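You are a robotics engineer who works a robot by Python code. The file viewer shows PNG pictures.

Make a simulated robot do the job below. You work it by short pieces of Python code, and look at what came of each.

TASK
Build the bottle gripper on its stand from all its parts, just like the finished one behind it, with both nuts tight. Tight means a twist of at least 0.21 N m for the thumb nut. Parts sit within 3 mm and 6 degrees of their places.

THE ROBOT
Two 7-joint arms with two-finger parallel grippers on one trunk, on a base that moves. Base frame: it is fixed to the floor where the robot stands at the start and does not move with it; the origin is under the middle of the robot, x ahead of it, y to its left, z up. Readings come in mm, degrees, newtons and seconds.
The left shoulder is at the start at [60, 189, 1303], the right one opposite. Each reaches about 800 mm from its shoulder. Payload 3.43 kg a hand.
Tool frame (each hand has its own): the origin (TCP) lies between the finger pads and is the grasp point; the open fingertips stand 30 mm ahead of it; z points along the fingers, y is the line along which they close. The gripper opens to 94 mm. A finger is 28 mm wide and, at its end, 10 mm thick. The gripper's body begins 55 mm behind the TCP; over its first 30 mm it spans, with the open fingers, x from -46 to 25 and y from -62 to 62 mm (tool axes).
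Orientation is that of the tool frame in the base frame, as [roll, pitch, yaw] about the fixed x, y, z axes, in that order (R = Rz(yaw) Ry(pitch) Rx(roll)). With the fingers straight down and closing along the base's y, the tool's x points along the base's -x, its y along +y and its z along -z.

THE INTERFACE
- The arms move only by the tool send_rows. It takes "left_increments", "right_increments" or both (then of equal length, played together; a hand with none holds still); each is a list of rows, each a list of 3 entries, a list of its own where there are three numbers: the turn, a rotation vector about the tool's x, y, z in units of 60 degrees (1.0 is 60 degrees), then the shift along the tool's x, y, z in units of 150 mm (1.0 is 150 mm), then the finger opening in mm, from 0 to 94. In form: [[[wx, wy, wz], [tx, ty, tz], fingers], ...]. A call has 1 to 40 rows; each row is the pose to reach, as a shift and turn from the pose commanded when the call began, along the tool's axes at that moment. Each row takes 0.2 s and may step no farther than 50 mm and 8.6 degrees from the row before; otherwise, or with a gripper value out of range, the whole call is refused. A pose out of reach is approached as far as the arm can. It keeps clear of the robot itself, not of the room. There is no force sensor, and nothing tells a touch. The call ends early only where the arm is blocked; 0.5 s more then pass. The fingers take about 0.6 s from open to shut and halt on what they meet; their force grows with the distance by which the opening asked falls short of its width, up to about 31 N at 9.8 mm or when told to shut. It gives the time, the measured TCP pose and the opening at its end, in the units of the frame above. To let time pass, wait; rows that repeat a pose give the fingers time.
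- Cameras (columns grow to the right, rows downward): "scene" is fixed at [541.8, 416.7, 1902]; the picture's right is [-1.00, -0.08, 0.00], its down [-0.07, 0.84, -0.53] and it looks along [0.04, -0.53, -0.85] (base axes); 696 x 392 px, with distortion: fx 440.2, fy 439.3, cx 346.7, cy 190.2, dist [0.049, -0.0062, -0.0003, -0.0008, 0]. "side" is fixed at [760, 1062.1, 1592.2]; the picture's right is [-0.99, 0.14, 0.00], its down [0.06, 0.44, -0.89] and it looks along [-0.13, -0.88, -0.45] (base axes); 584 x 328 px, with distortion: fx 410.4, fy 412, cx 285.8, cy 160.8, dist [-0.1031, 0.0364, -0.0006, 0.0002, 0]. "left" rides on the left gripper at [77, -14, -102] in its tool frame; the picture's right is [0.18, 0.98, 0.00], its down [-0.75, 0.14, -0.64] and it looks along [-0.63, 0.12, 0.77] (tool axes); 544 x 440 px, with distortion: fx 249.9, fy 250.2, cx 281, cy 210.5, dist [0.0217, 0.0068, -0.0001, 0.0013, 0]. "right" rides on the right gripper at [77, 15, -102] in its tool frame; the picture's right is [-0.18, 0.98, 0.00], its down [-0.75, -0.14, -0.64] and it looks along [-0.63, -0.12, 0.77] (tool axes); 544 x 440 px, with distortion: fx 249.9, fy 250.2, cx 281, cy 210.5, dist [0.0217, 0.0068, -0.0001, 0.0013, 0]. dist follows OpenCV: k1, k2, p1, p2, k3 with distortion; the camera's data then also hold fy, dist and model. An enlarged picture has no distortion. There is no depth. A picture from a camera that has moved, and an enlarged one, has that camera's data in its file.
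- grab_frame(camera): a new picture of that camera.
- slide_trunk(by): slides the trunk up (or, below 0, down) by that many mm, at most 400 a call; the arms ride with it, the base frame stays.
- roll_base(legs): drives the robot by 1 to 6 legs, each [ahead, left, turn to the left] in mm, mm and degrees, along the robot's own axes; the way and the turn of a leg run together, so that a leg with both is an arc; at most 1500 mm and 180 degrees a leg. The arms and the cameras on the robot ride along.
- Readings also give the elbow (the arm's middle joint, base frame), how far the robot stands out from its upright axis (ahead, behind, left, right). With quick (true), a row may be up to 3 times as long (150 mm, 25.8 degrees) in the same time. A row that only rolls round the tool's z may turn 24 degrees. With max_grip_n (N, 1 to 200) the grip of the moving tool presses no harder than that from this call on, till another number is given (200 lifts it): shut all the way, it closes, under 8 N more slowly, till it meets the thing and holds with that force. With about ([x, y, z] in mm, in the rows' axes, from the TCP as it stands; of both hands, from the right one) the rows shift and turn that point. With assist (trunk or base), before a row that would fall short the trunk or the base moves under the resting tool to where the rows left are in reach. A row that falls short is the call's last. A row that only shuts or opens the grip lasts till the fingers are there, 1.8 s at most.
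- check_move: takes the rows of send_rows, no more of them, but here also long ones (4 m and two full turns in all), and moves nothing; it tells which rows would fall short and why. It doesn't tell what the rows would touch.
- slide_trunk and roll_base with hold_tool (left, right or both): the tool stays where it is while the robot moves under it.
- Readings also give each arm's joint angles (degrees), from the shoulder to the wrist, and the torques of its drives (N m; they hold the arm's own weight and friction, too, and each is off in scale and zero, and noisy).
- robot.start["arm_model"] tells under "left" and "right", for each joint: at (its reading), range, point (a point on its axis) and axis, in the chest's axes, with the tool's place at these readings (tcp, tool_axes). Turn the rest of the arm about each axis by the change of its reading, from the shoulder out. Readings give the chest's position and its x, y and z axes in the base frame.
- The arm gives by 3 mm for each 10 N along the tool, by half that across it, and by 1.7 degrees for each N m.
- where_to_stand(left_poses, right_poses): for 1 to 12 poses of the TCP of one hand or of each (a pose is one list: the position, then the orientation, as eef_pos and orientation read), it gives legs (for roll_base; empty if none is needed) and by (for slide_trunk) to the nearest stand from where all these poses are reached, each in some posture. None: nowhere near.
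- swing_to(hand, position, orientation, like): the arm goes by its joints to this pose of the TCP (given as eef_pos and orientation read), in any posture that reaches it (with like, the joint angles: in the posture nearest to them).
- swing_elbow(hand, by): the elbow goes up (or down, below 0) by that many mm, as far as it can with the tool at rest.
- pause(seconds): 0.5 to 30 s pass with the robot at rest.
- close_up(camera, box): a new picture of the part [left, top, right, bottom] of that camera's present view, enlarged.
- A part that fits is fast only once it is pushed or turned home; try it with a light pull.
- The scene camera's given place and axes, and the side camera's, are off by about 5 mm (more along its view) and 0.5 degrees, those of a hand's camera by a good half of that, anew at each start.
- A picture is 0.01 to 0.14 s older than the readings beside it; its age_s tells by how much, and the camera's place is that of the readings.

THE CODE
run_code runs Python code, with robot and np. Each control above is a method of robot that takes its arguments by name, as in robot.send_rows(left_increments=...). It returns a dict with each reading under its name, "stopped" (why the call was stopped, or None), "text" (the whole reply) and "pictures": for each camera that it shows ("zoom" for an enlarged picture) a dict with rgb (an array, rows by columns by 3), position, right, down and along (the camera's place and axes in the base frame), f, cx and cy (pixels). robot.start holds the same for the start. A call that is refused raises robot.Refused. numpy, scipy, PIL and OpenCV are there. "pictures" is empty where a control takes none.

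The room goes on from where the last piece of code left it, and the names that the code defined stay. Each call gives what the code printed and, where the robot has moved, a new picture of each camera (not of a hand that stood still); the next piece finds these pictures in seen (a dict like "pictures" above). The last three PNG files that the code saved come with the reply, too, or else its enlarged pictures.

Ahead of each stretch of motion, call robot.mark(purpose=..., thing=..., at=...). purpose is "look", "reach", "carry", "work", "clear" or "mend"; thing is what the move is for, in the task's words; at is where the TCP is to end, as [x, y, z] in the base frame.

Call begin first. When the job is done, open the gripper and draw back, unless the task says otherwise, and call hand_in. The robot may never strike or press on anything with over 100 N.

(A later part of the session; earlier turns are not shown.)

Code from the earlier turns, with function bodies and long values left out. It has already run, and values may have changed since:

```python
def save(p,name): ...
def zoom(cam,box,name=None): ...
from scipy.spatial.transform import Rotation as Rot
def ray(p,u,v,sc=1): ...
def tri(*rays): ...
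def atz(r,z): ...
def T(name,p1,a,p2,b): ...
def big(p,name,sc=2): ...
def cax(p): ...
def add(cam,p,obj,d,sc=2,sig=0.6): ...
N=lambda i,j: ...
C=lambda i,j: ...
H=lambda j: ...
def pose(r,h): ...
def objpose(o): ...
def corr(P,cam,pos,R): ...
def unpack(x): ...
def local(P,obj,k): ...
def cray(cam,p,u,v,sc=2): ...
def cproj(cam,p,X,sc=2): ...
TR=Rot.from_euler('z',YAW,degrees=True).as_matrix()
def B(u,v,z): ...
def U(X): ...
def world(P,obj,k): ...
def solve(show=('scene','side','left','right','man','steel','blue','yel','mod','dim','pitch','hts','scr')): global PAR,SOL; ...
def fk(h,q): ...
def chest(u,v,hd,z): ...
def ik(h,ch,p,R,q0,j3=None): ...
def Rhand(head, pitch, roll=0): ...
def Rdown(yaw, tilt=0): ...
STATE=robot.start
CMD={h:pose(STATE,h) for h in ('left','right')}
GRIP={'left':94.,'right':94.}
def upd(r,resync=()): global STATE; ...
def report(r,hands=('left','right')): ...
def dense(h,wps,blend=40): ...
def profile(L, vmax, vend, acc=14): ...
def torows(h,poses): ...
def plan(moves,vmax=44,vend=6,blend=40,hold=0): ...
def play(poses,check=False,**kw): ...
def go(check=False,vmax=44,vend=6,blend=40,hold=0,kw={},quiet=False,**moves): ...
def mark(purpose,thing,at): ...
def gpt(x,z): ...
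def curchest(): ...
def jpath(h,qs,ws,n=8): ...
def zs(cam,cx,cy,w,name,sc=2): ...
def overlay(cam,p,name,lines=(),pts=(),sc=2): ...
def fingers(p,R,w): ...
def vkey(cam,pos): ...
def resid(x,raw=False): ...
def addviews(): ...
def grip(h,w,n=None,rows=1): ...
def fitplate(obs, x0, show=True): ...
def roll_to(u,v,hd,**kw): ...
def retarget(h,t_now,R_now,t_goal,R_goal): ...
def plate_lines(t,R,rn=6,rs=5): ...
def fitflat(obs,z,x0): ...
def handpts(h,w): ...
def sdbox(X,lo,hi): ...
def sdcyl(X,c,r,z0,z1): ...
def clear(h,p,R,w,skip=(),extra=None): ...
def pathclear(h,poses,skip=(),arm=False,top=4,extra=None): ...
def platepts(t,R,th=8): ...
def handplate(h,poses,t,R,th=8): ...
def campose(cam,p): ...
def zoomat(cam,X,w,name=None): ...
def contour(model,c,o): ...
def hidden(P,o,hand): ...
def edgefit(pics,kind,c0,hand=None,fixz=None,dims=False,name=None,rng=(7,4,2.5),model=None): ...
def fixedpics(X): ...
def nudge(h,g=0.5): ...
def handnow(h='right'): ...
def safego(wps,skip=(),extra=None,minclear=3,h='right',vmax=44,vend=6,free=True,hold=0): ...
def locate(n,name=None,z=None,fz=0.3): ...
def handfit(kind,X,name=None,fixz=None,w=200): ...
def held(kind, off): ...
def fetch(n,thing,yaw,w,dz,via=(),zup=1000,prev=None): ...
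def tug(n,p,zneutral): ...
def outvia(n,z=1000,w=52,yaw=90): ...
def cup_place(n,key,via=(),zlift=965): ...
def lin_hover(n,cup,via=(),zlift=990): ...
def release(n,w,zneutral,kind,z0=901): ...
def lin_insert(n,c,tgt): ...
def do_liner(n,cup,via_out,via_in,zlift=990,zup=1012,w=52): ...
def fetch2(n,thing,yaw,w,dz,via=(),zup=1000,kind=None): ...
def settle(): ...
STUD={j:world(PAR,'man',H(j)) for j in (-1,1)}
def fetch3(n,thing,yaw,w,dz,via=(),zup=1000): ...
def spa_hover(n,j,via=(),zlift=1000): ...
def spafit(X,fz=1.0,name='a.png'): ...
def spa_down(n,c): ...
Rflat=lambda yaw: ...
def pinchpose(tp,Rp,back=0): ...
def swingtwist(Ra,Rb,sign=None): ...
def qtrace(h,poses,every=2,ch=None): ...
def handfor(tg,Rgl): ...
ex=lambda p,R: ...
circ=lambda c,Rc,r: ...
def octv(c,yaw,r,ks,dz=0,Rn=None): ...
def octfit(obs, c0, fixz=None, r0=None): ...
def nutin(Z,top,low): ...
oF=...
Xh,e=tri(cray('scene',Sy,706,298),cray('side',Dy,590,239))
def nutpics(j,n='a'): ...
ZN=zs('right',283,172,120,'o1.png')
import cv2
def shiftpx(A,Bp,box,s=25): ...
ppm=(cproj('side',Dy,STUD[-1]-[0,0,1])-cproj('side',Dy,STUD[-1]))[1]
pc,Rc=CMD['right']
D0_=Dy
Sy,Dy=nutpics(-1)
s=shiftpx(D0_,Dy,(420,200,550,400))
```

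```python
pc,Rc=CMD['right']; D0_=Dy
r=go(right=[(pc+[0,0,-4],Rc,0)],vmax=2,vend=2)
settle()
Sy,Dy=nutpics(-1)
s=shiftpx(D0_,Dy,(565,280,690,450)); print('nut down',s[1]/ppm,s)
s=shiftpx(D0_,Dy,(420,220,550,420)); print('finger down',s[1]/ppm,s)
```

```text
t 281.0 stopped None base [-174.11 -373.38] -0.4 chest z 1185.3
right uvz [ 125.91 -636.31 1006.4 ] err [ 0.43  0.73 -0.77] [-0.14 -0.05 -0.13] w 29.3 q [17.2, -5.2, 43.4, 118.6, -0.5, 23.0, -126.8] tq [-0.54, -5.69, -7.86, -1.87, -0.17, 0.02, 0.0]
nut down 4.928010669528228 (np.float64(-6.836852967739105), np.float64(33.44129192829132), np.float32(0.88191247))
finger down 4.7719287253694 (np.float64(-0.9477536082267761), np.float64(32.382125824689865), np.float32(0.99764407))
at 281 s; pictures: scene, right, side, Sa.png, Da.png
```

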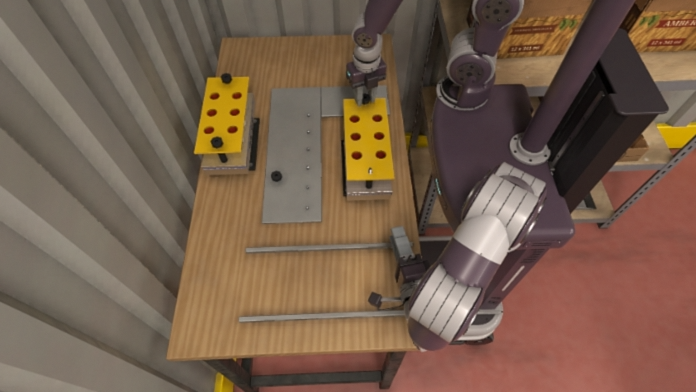

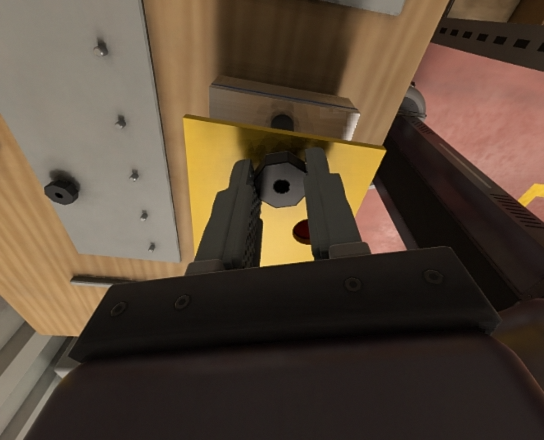

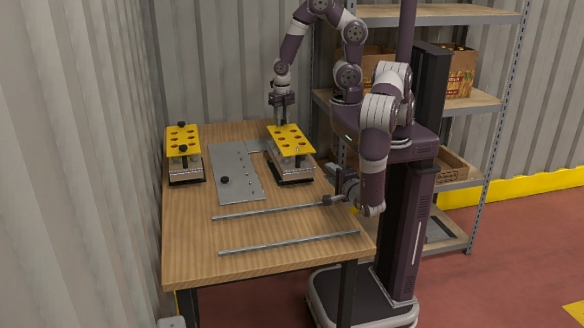

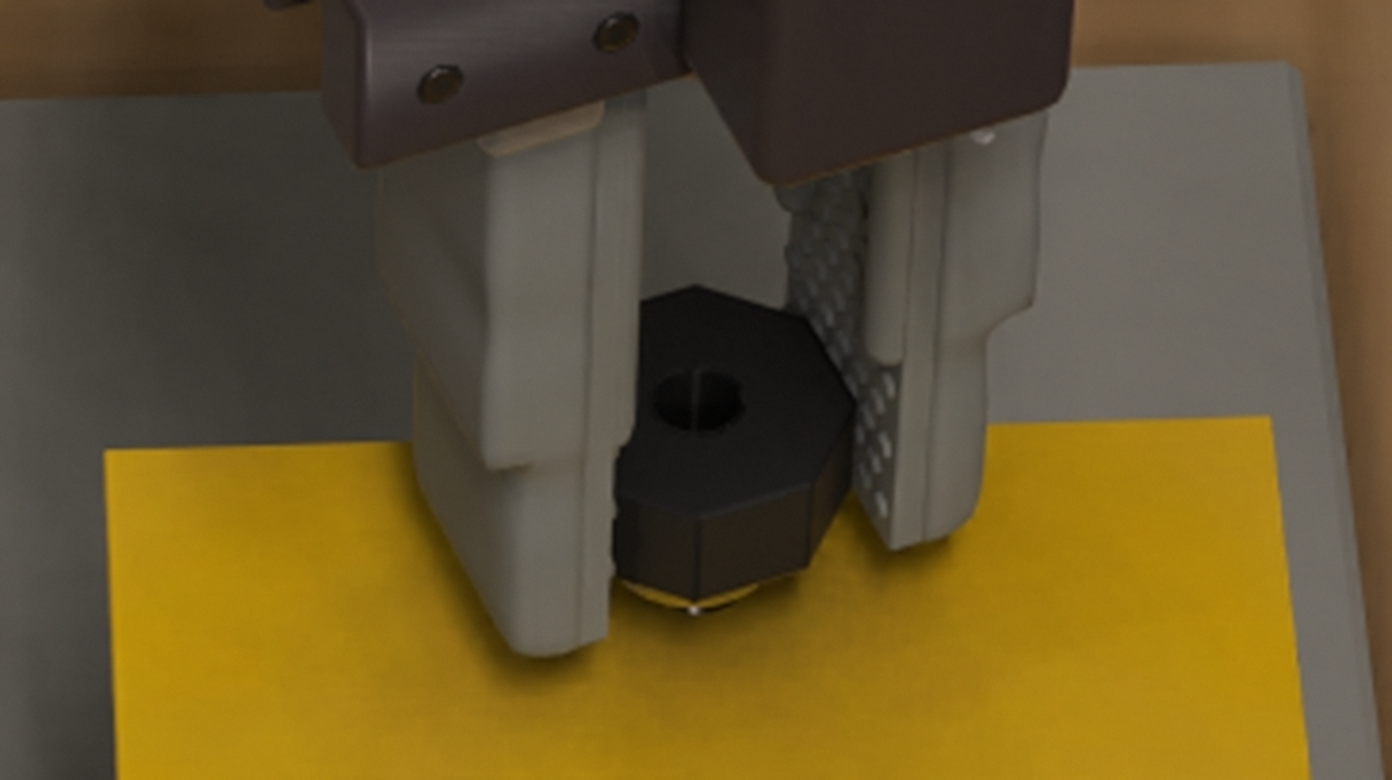

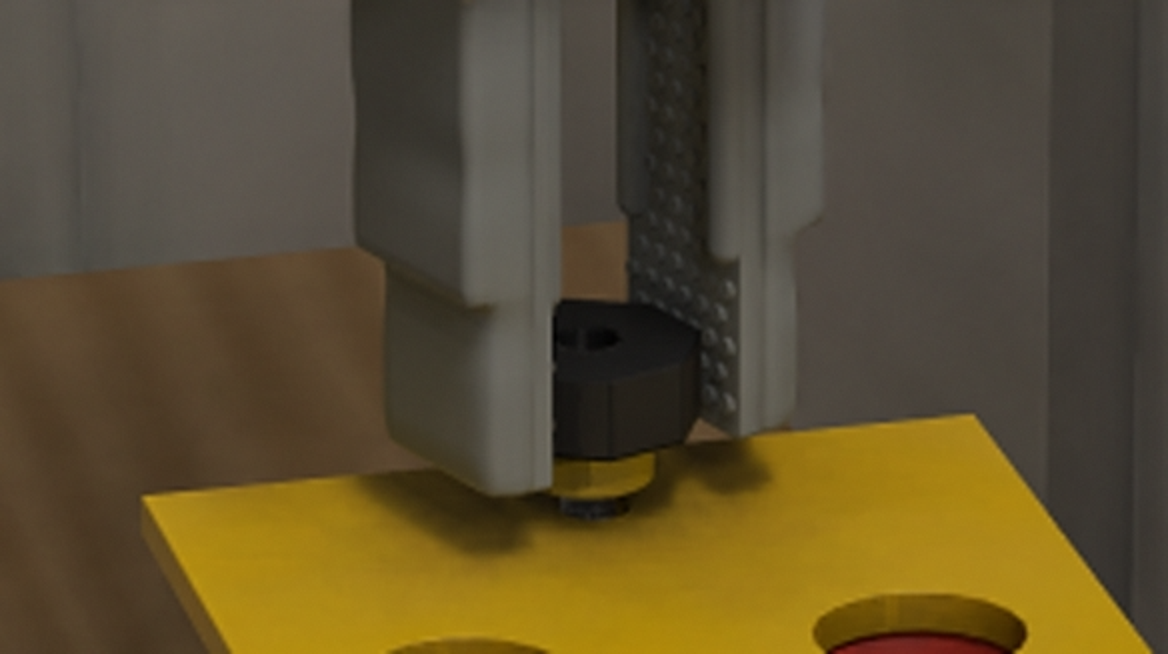

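```python
pc,Rc=CMD['right']; D0_=Dy
r=go(right=[(pc+[0,0,-3.5],Rc,0)],vmax=2,vend=2)
settle()
Sy,Dy=nutpics(-1)
s=shiftpx(D0_,Dy,(560,305,690,440)); print('nut down',s[1]/ppm,s)
s=shiftpx(D0_,Dy,(420,250,550,450)); print('finger down',s[1]/ppm,s)
ZN=zs('right',283,172,120,'o1.png')
```

```text
t 281.6 stopped None base [-174.1  -373.28] -0.4 chest z 1185.5
right uvz [ 125.81 -636.29 1006.4 ] err [0.33 0.74 2.73] [-0.14 -0.05 -0.13] w 29.2 q [17.4, -5.0, 43.4, 118.5, -0.4, 22.9, -127.0] tq [-0.25, -3.61, -5.35, -0.67, -0.16, -0.08, -0.05]
nut down 0.03639959614449678 (np.float64(-0.19368533790111542), np.float64(0.24700626730918884), np.float32(0.9946318))
finger down -0.03250923588312694 (np.float64(0.03832921013236046), np.float64(-0.22060643136501312), np.float32(0.9987982))
at 282 s; pictures: scene, side, Sa.png, Da.png, o1.png
```

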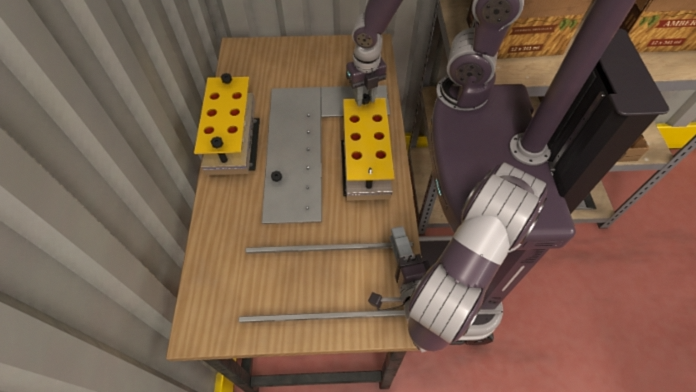

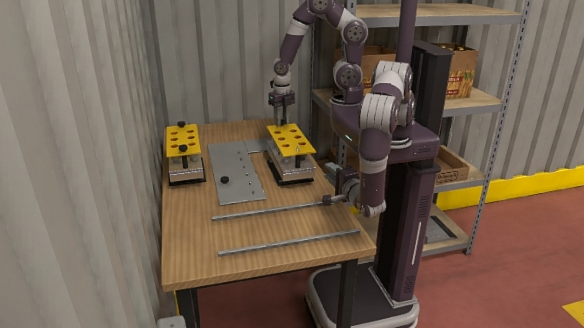

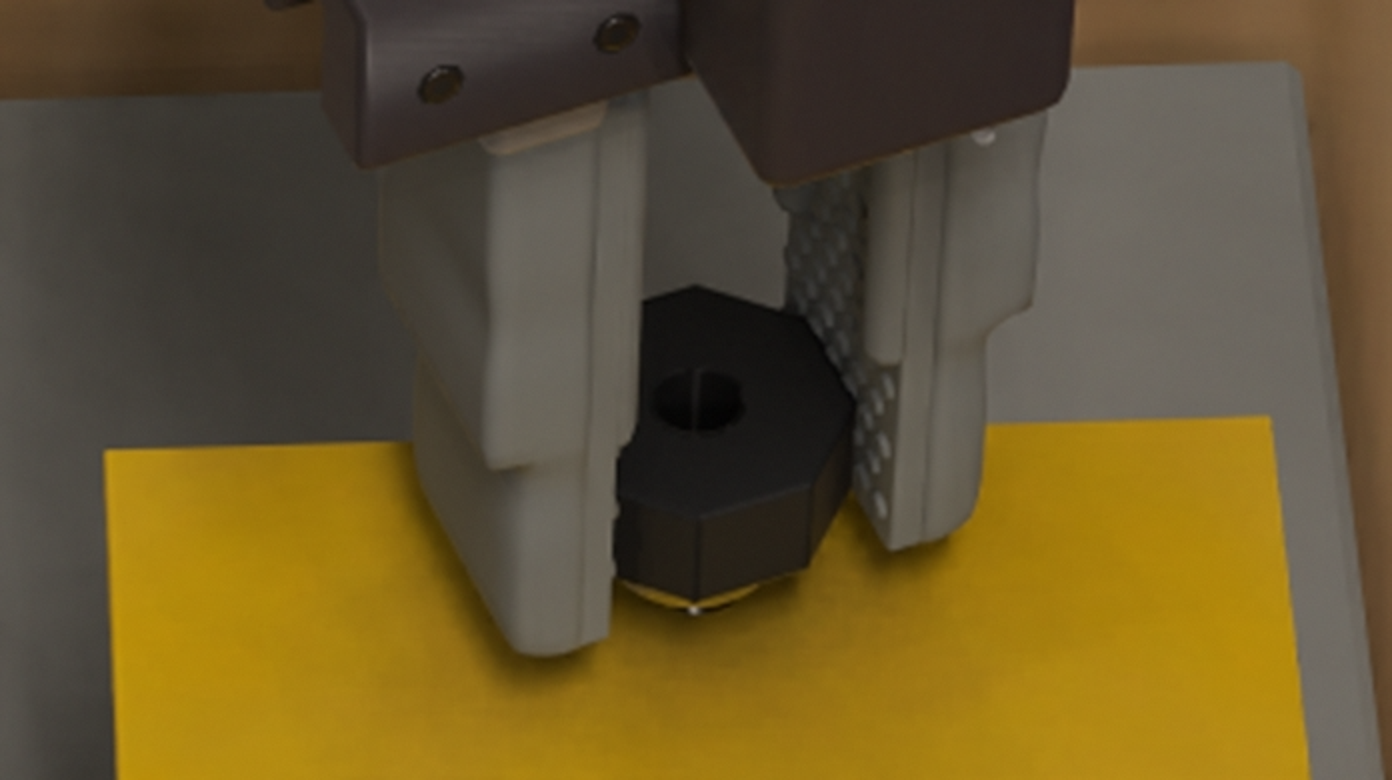

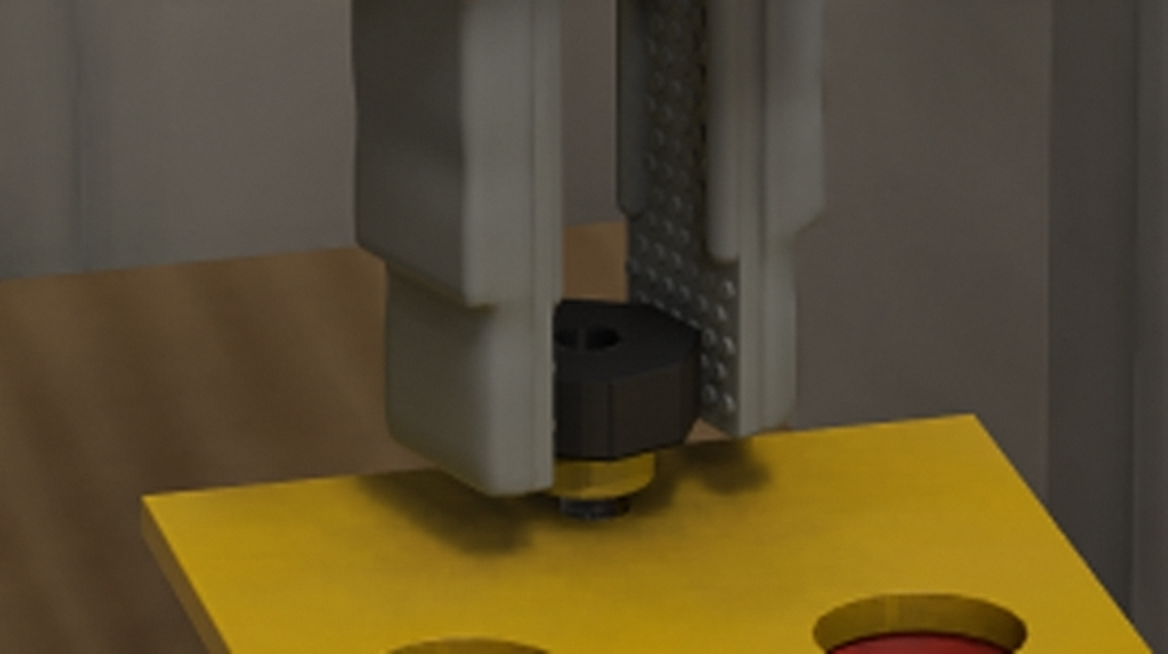

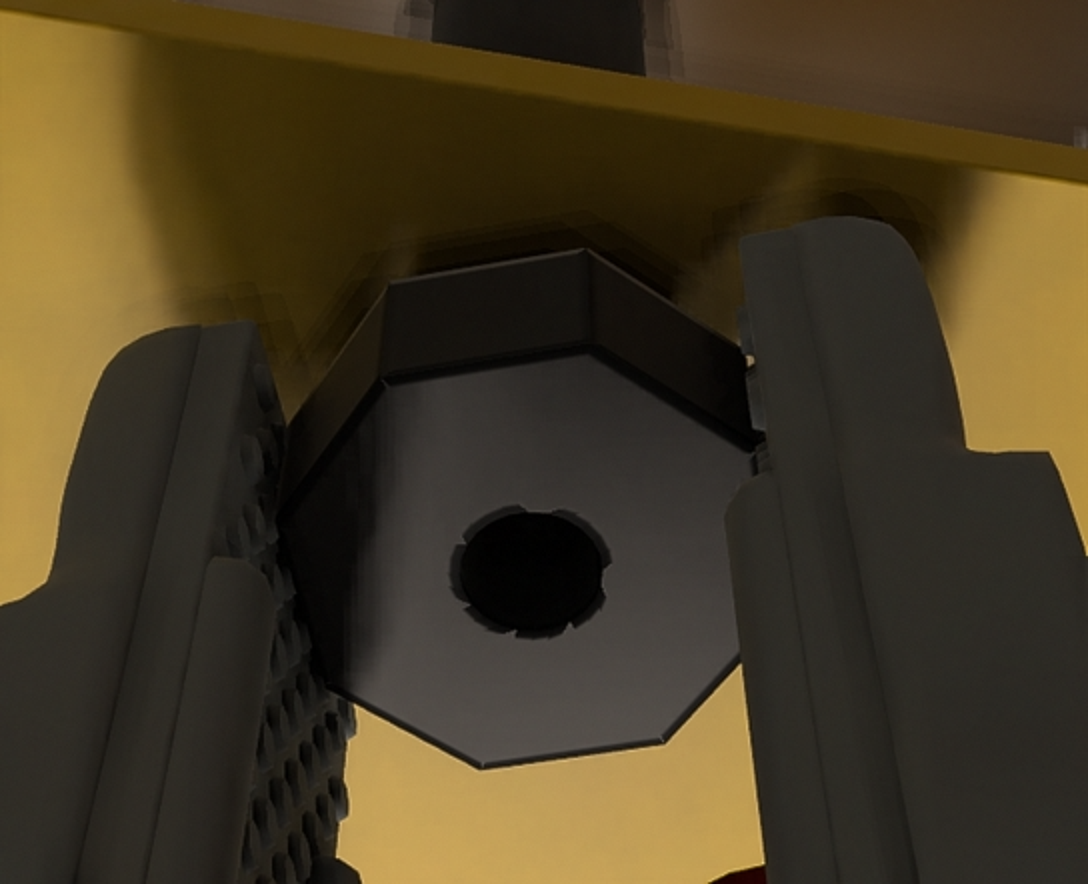

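```python
def angles(total,vmax=23.5,v0=9,vend=9,acc=8):
    s=np.sign(total); L=abs(total)
    for n in range(1,80):
        v=np.array([min(vmax,v0+acc*i,vend+acc*(n-1-i)) for i in range(n)],float)
        if v.sum()>=L: return s*np.cumsum(v)*L/v.sum()
def rollposes(total,w,dz=0,start=None,**kw):
    pc,Rc=start or CMD['right']
    return [(pc+[0,0,dz*a/total],Rc@Rot.from_euler('z',a,degrees=True).as_matrix(),w) for a in angles(total,**kw)]
def tw(r=None):
    r=r or STATE; p,R=pose(r,'right'); pc,Rc=CMD['right']
    lag=np.degrees(Rot.from_matrix(R.T@Rc).as_rotvec())
    print('t',r['t'],'uvz',U(p),'dz',round(p[2]-pc[2],1),'lag',lag,'w',r['right_gripper_width'],'j7',r['right_joint angles'][6],'tq',r['right_joint torques'])
pl=rollposes(285,0,v0=6,acc=5)
pathclear('right',pl,skip=['nutB','stud-1'],top=3)
r=play({'right':pl},check=True); assert 'every row' in r['text']
mark('work','thumb nut',CMD['right'][0])
r=play({'right':pl}); tw()
settle()
Sy,Dy=nutpics(-1); ZN=zs('right',283,172,120,'o1.png')
```

```text
right clearances [('yel', 7.3), ('spaB', 13.3), ('linF', 31.0)]
16 rows: every row is in reach
t 285.2 uvz [ 125.7  -637.29 1005.1 ] dz 1.4 lag [ 0.16  0.14 -0.03] w 29.2 j7 157.9 tq [-0.39, -4.33, -6.43, -1.48, -0.11, -0.41, 0.01]
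at 285 s; pictures: scene, right, side, Sa.png, Da.png, o1.png
```

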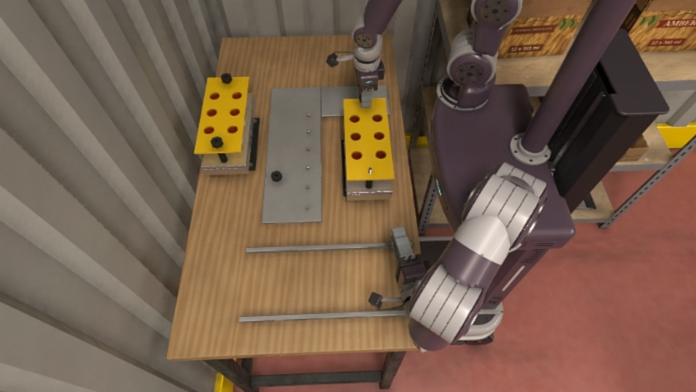

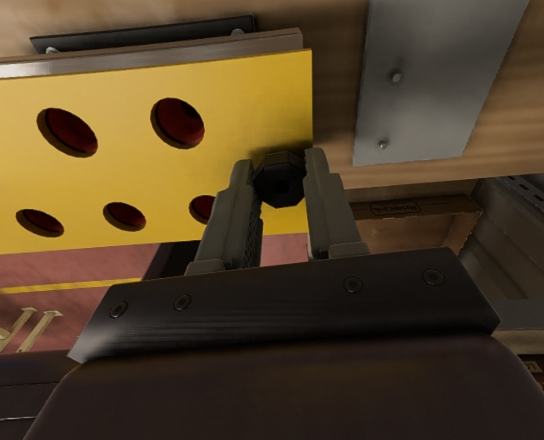

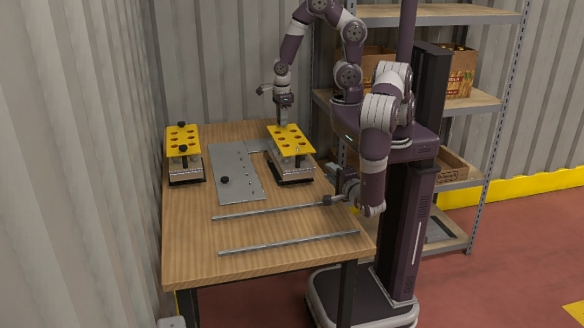

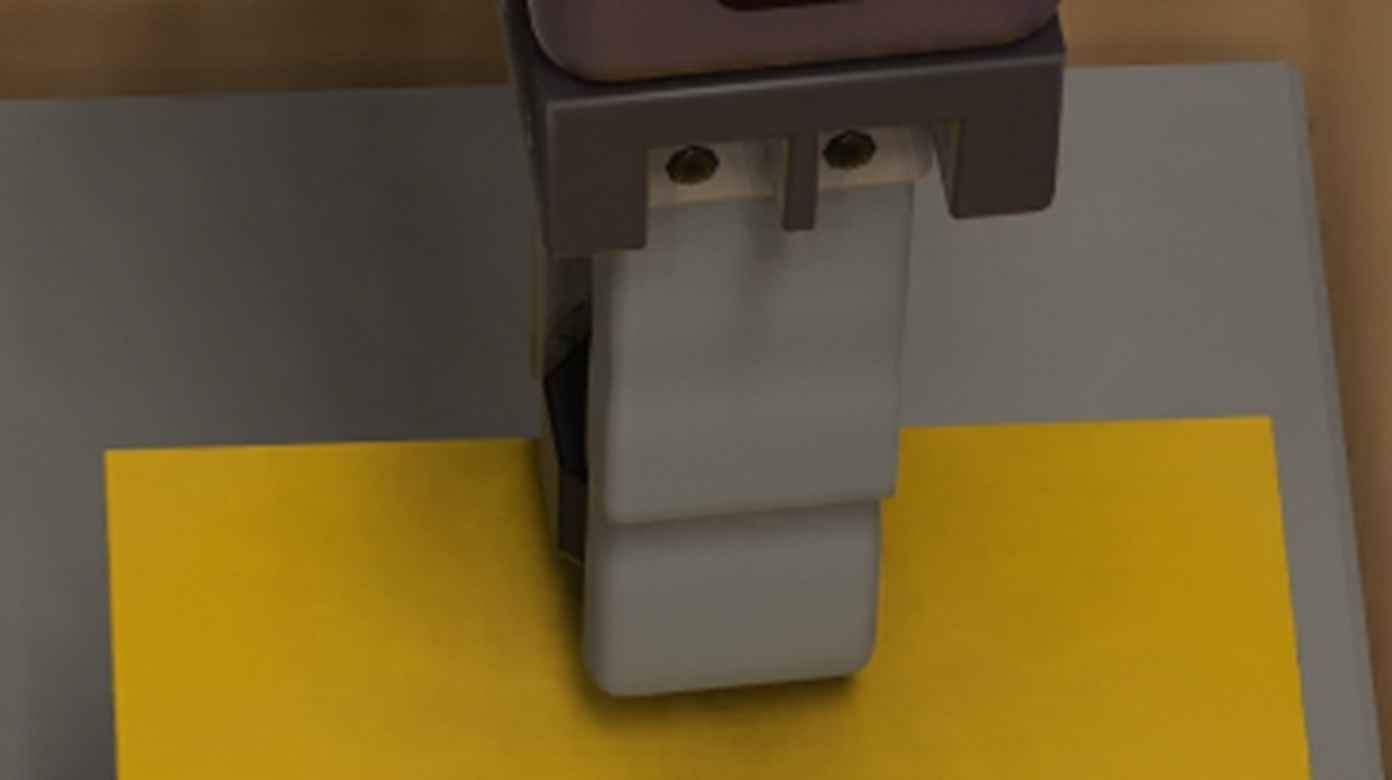

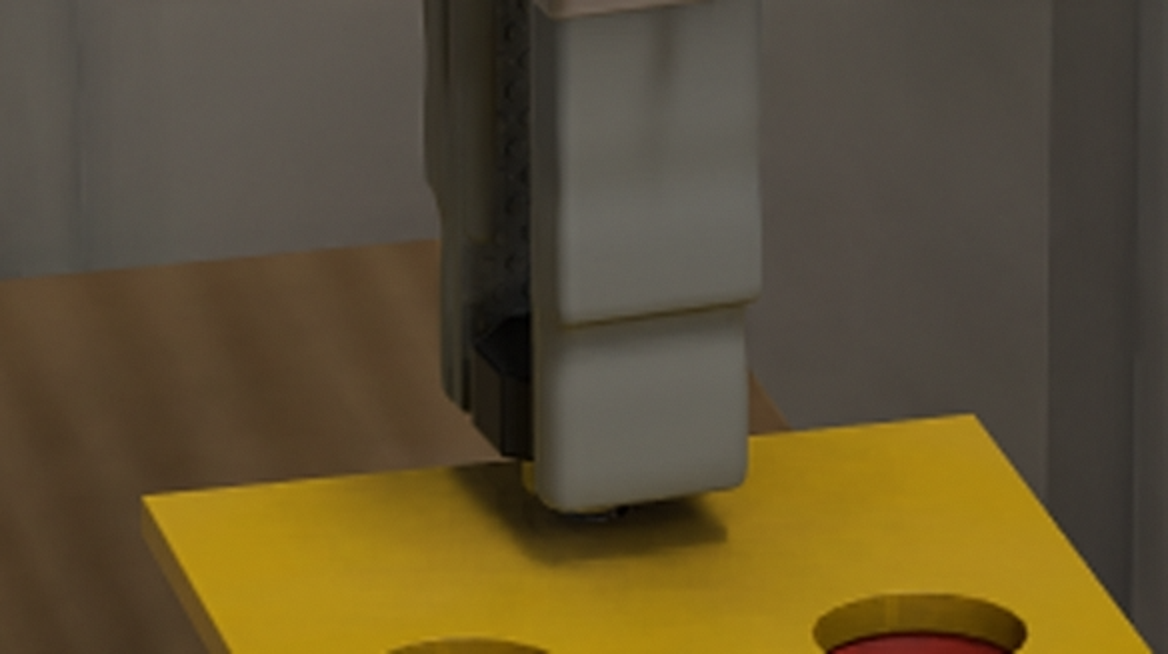

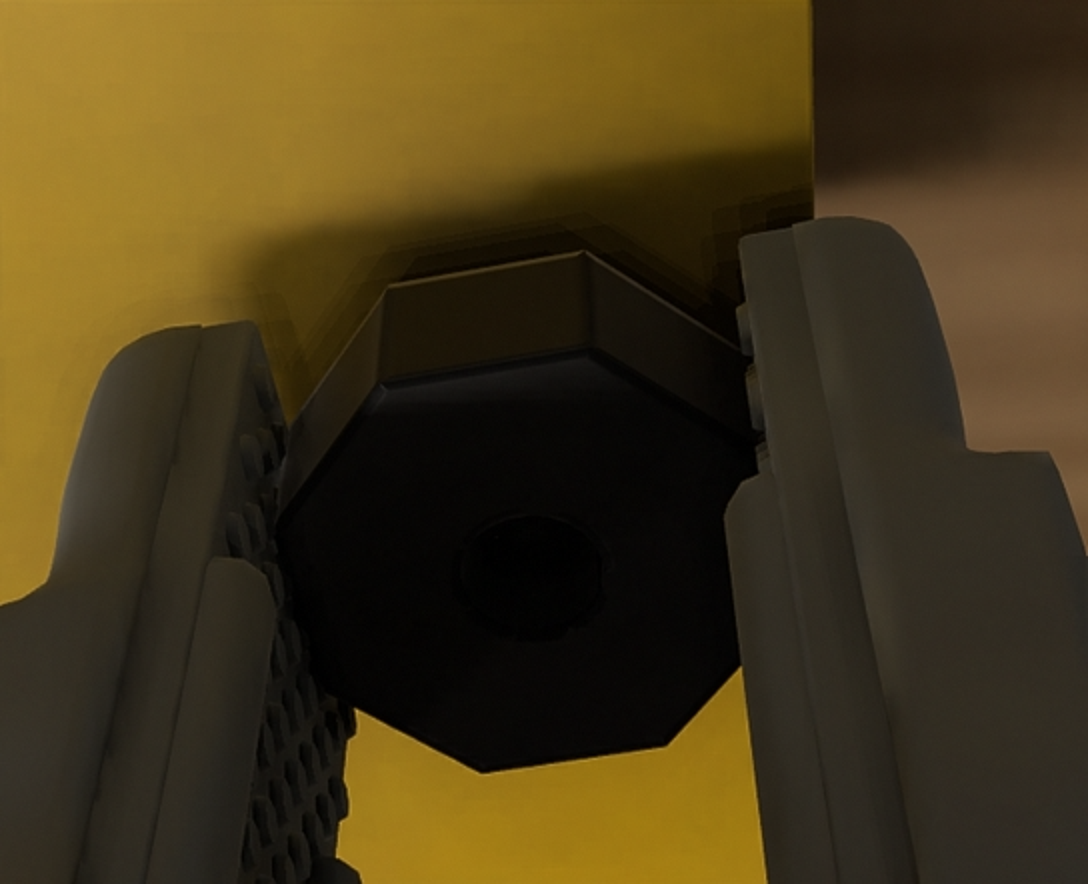

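```python
def rewind(total=315,dz=0):
    pc,Rc=CMD['right']
    pl=[(pc,Rc,43)]+rollposes(-total,43,dz=dz,v0=12,vend=12,acc=12)
    r=play({'right':pl}); tw(); return r
rewind(315,dz=0.8)
settle()
Sy,Dy=nutpics(-1); ZN=zs('right',283,172,120,'o1.png')
```

```text
t 289.2 uvz [ 125.58 -638.28 1005.6 ] dz 1.1 lag [-0.08  0.13  0.07] w 43.0 j7 -158.1 tq [-0.84, -5.38, -7.28, -1.3, -0.18, 0.03, -0.06]
at 289 s; pictures: scene, right, side, Sa.png, Da.png, o1.png
```

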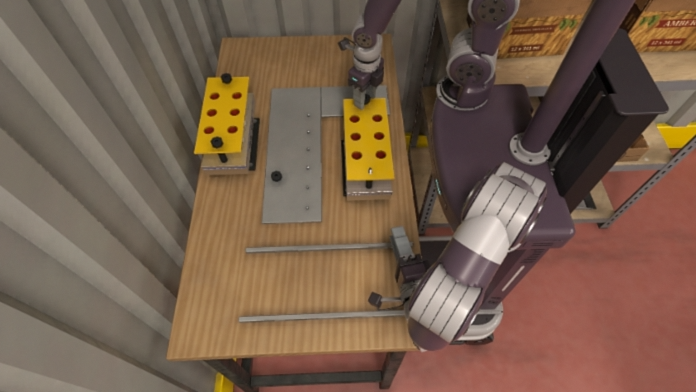

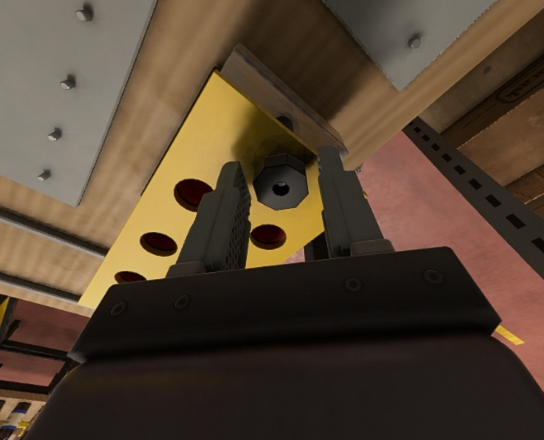

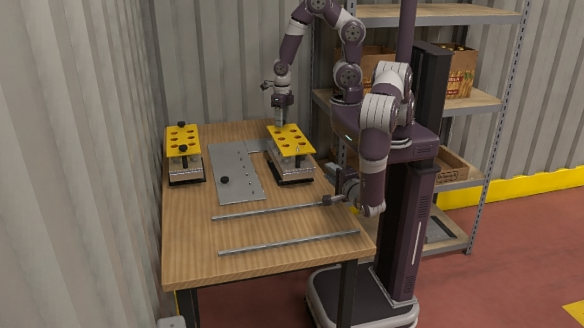

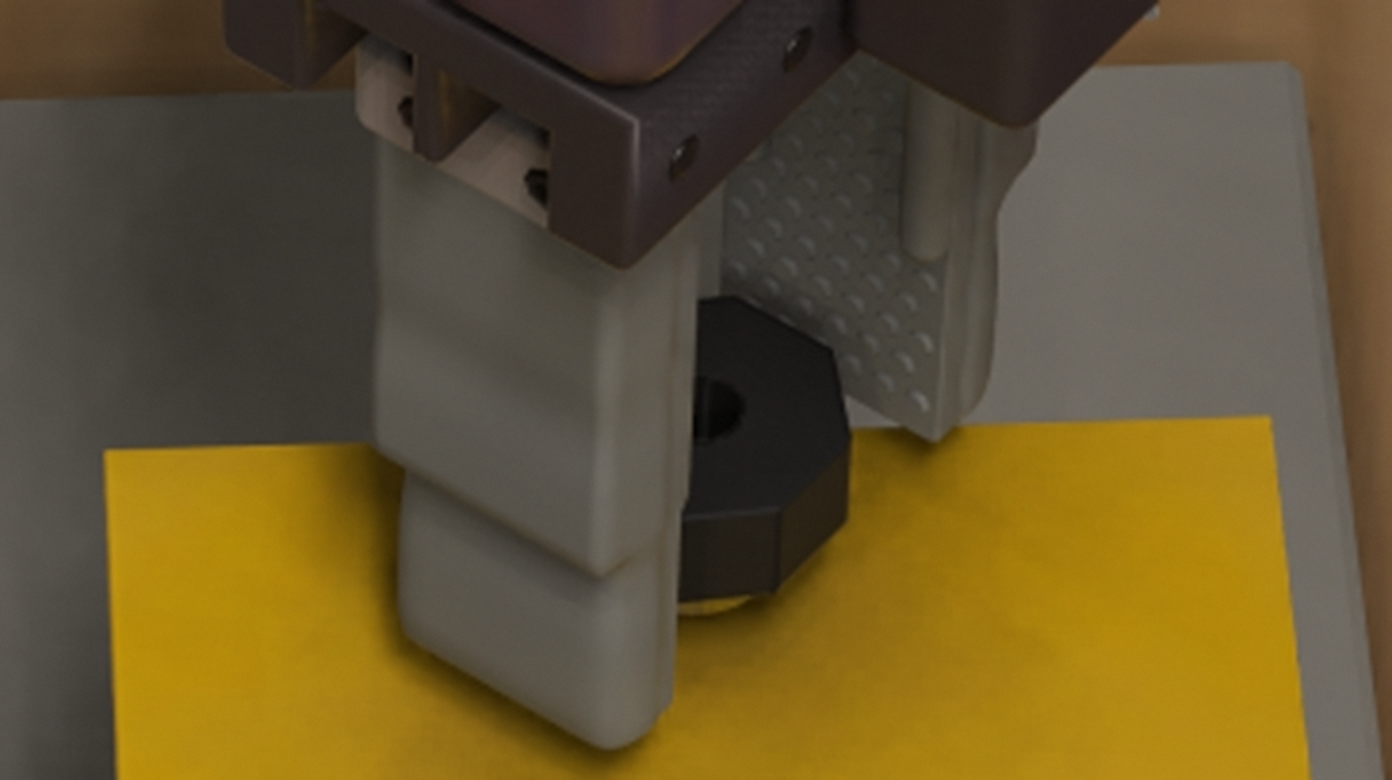

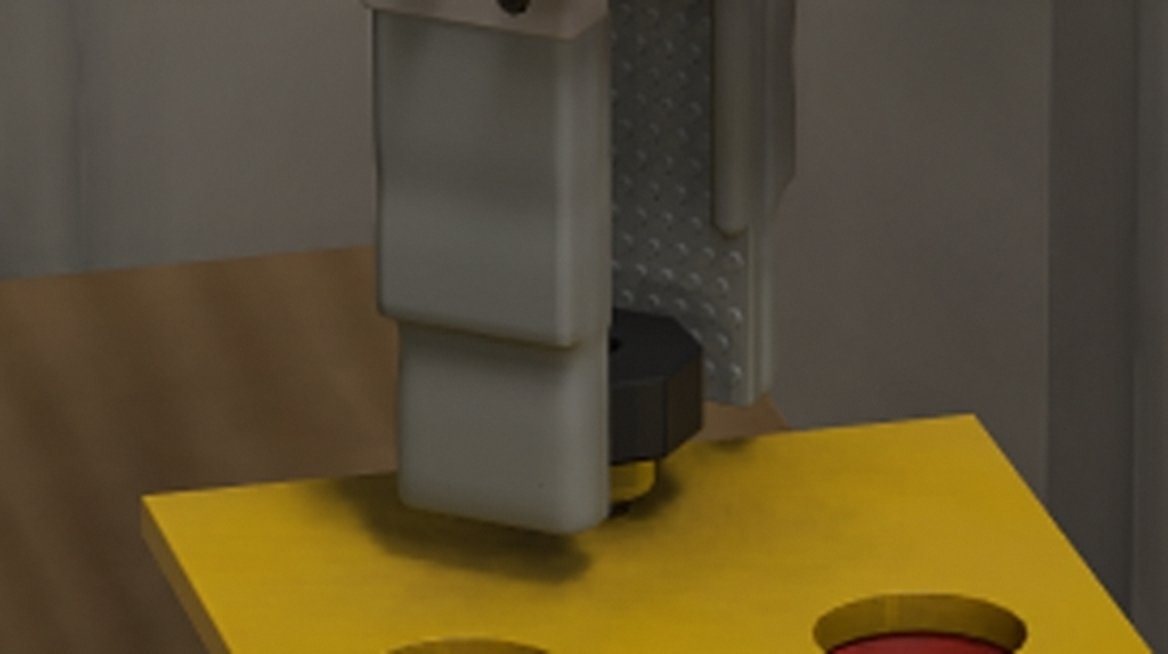

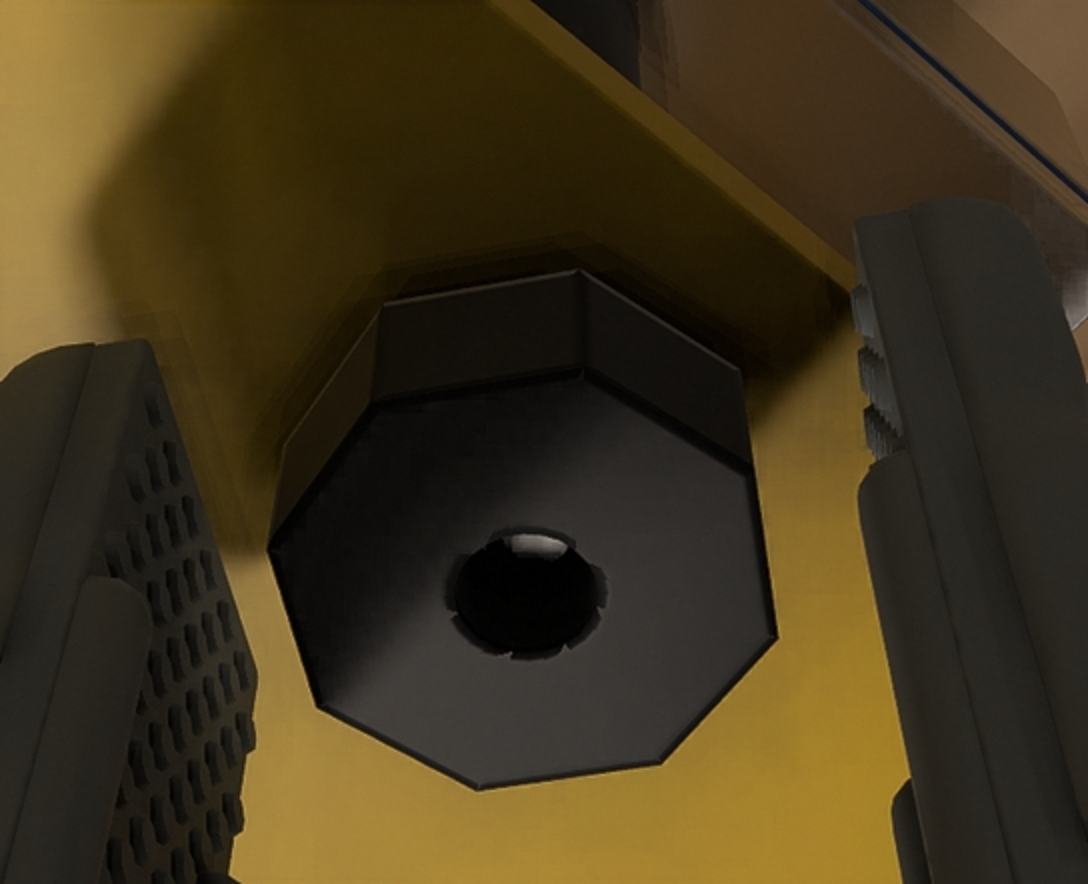

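```python
def zfrom(cam,Z,px,j):
    f=lambda z: np.linalg.norm((cproj(cam,Z,np.r_[STUD[j][:2],z])-px)[1:])
    zs_=np.arange(980,1000,0.02); return zs_[np.argmin([f(z) for z in zs_])]
print('top z',zfrom('scene',Sy,(699,409),-1),zfrom('side',Dy,(588,345),-1))
def stroke(total=315,n=10,feed=1.25,**kw):
    pc,Rc=CMD['right']
    if GRIP['right']>0: r=play({'right':[(pc,Rc,0)]},max_grip_n=n); assert 27<r['right_gripper_width']<31.5,r['right_gripper_width']
    r=play({'right':rollposes(total,0,dz=-feed*total/360,**kw)}); tw(); return r
S1,D1=Sy,Dy
mark('work','thumb nut',CMD['right'][0])
r=stroke()
if abs(r['right_joint torques'][6])<0.12:
    rewind(); settle(); Sy,Dy=nutpics(-1)
    s=shiftpx(S1,Sy,(705,370,800,560),s=15); pps=(cproj('scene',Sy,STUD[-1]-[0,0,1])-cproj('scene',Sy,STUD[-1]))[1]; print('down',s[1]/pps,s)
    ZN=zs('right',283,172,120,'o1.png')
```

```text
top z 989.1399999999917 989.4399999999914
t 294.8 uvz [ 126.12 -638.04 1002.8 ] dz -0.6 lag [ 0.26 -0.16 -0.13] w 29.3 j7 157.7 tq [-0.25, -5.22, -5.65, 0.24, -0.06, 0.39, -0.02]
t 298.7 uvz [ 125.62 -637.98 1003.1 ] dz -0.3 lag [ 0.02 -0.07  0.07] w 43.4 j7 -157.2 tq [-0.28, -6.21, -7.06, -0.96, -0.11, 0.0, 0.02]
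down 1.072676560256768 (np.float64(-0.25837719440460205), np.float64(7.56435751914978), np.float32(0.9834471))
at 299 s; pictures: scene, side, Sa.png, Da.png, o1.png
```

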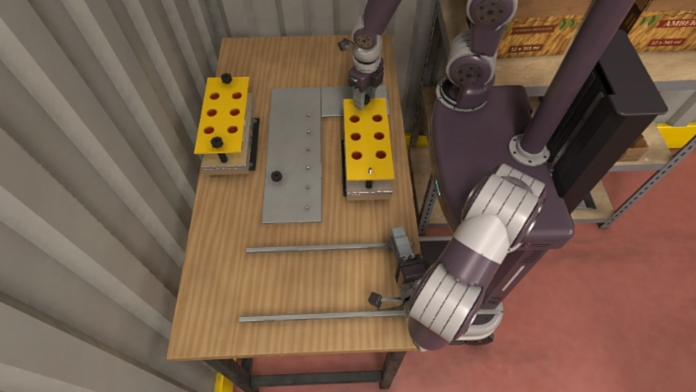

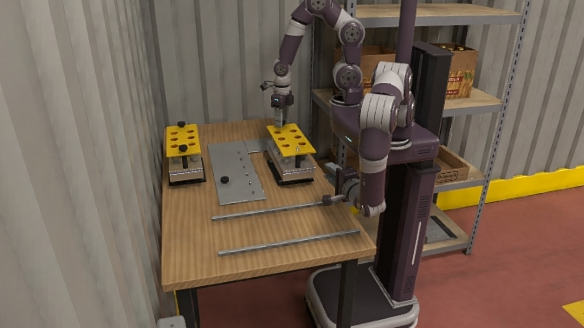

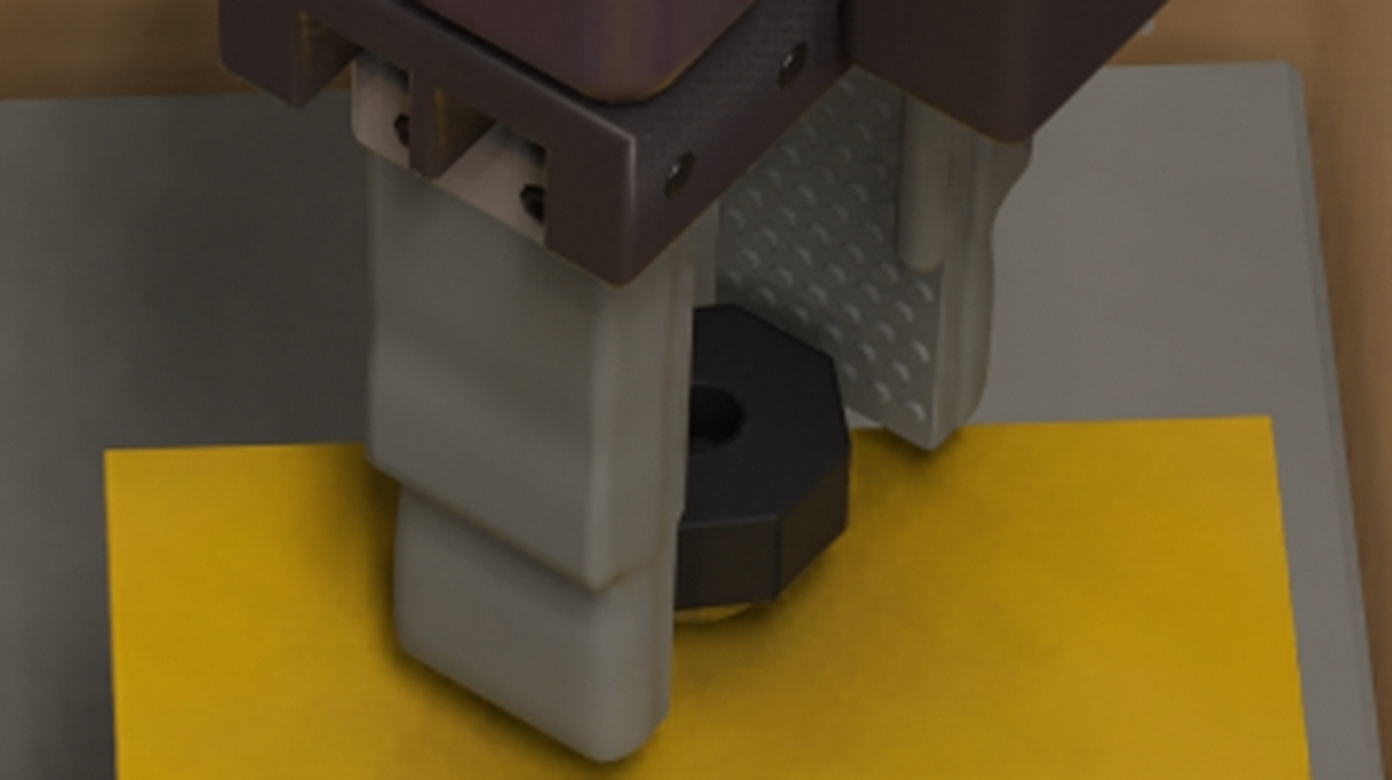

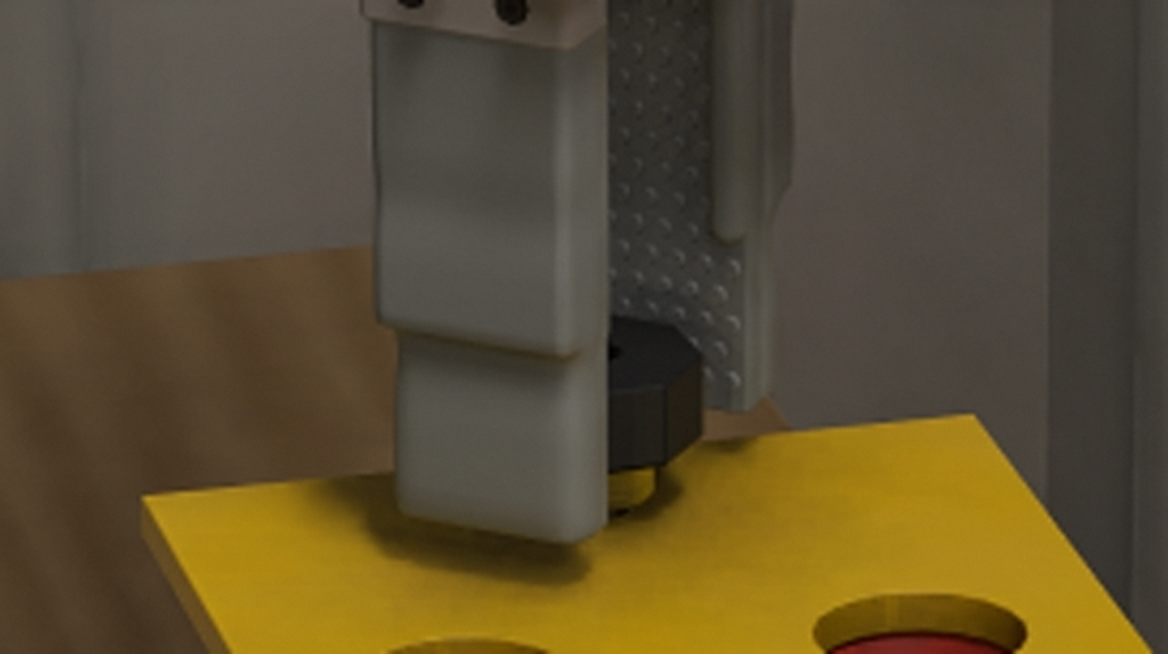

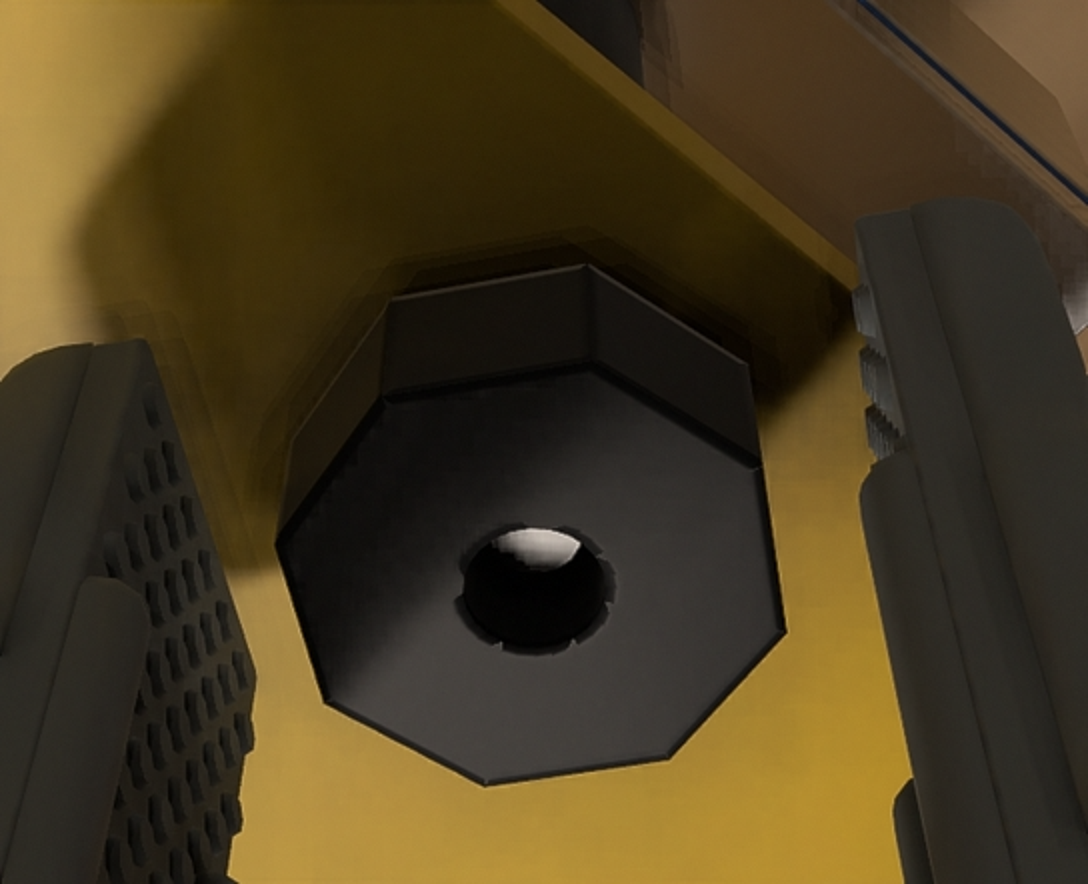

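```python
r=stroke()
if abs(r['right_joint torques'][6])<0.12:
    rewind(); settle(); Sy,Dy=nutpics(-1)
    s=shiftpx(S1,Sy,(705,370,800,560),s=15); print('down',s[1]/pps,s)
    zt=989.2-s[1]/pps; print(zt)
    Z=zoomat('side',STUD[-1]-[0,0,12],20,None)
    overlay('side',Z,'o1.png',[circ(np.r_[STUD[-1][:2],965.6],np.eye(3),9.5)])
```

```text
t 303.7 uvz [ 124.98 -636.5  1002.5 ] dz 0.2 lag [0.05 0.04 0.27] w 29.2 j7 157.6 tq [-0.77, -5.42, -7.16, -1.03, -0.02, 0.37, -0.01]
t 307.5 uvz [ 125.04 -636.01 1002.4 ] dz 0.1 lag [0.02 0.23 0.37] w 43.3 j7 -157.8 tq [-0.14, -6.19, -7.16, -0.74, -0.14, 0.0, -0.03]
down 2.136580253112672 (np.float64(-0.23163485527038574), np.float64(15.066850066184998), np.float32(0.97247046))
987.0634197468873
at 307 s; pictures: scene, side, Sa.png, Da.png, o1.png
```

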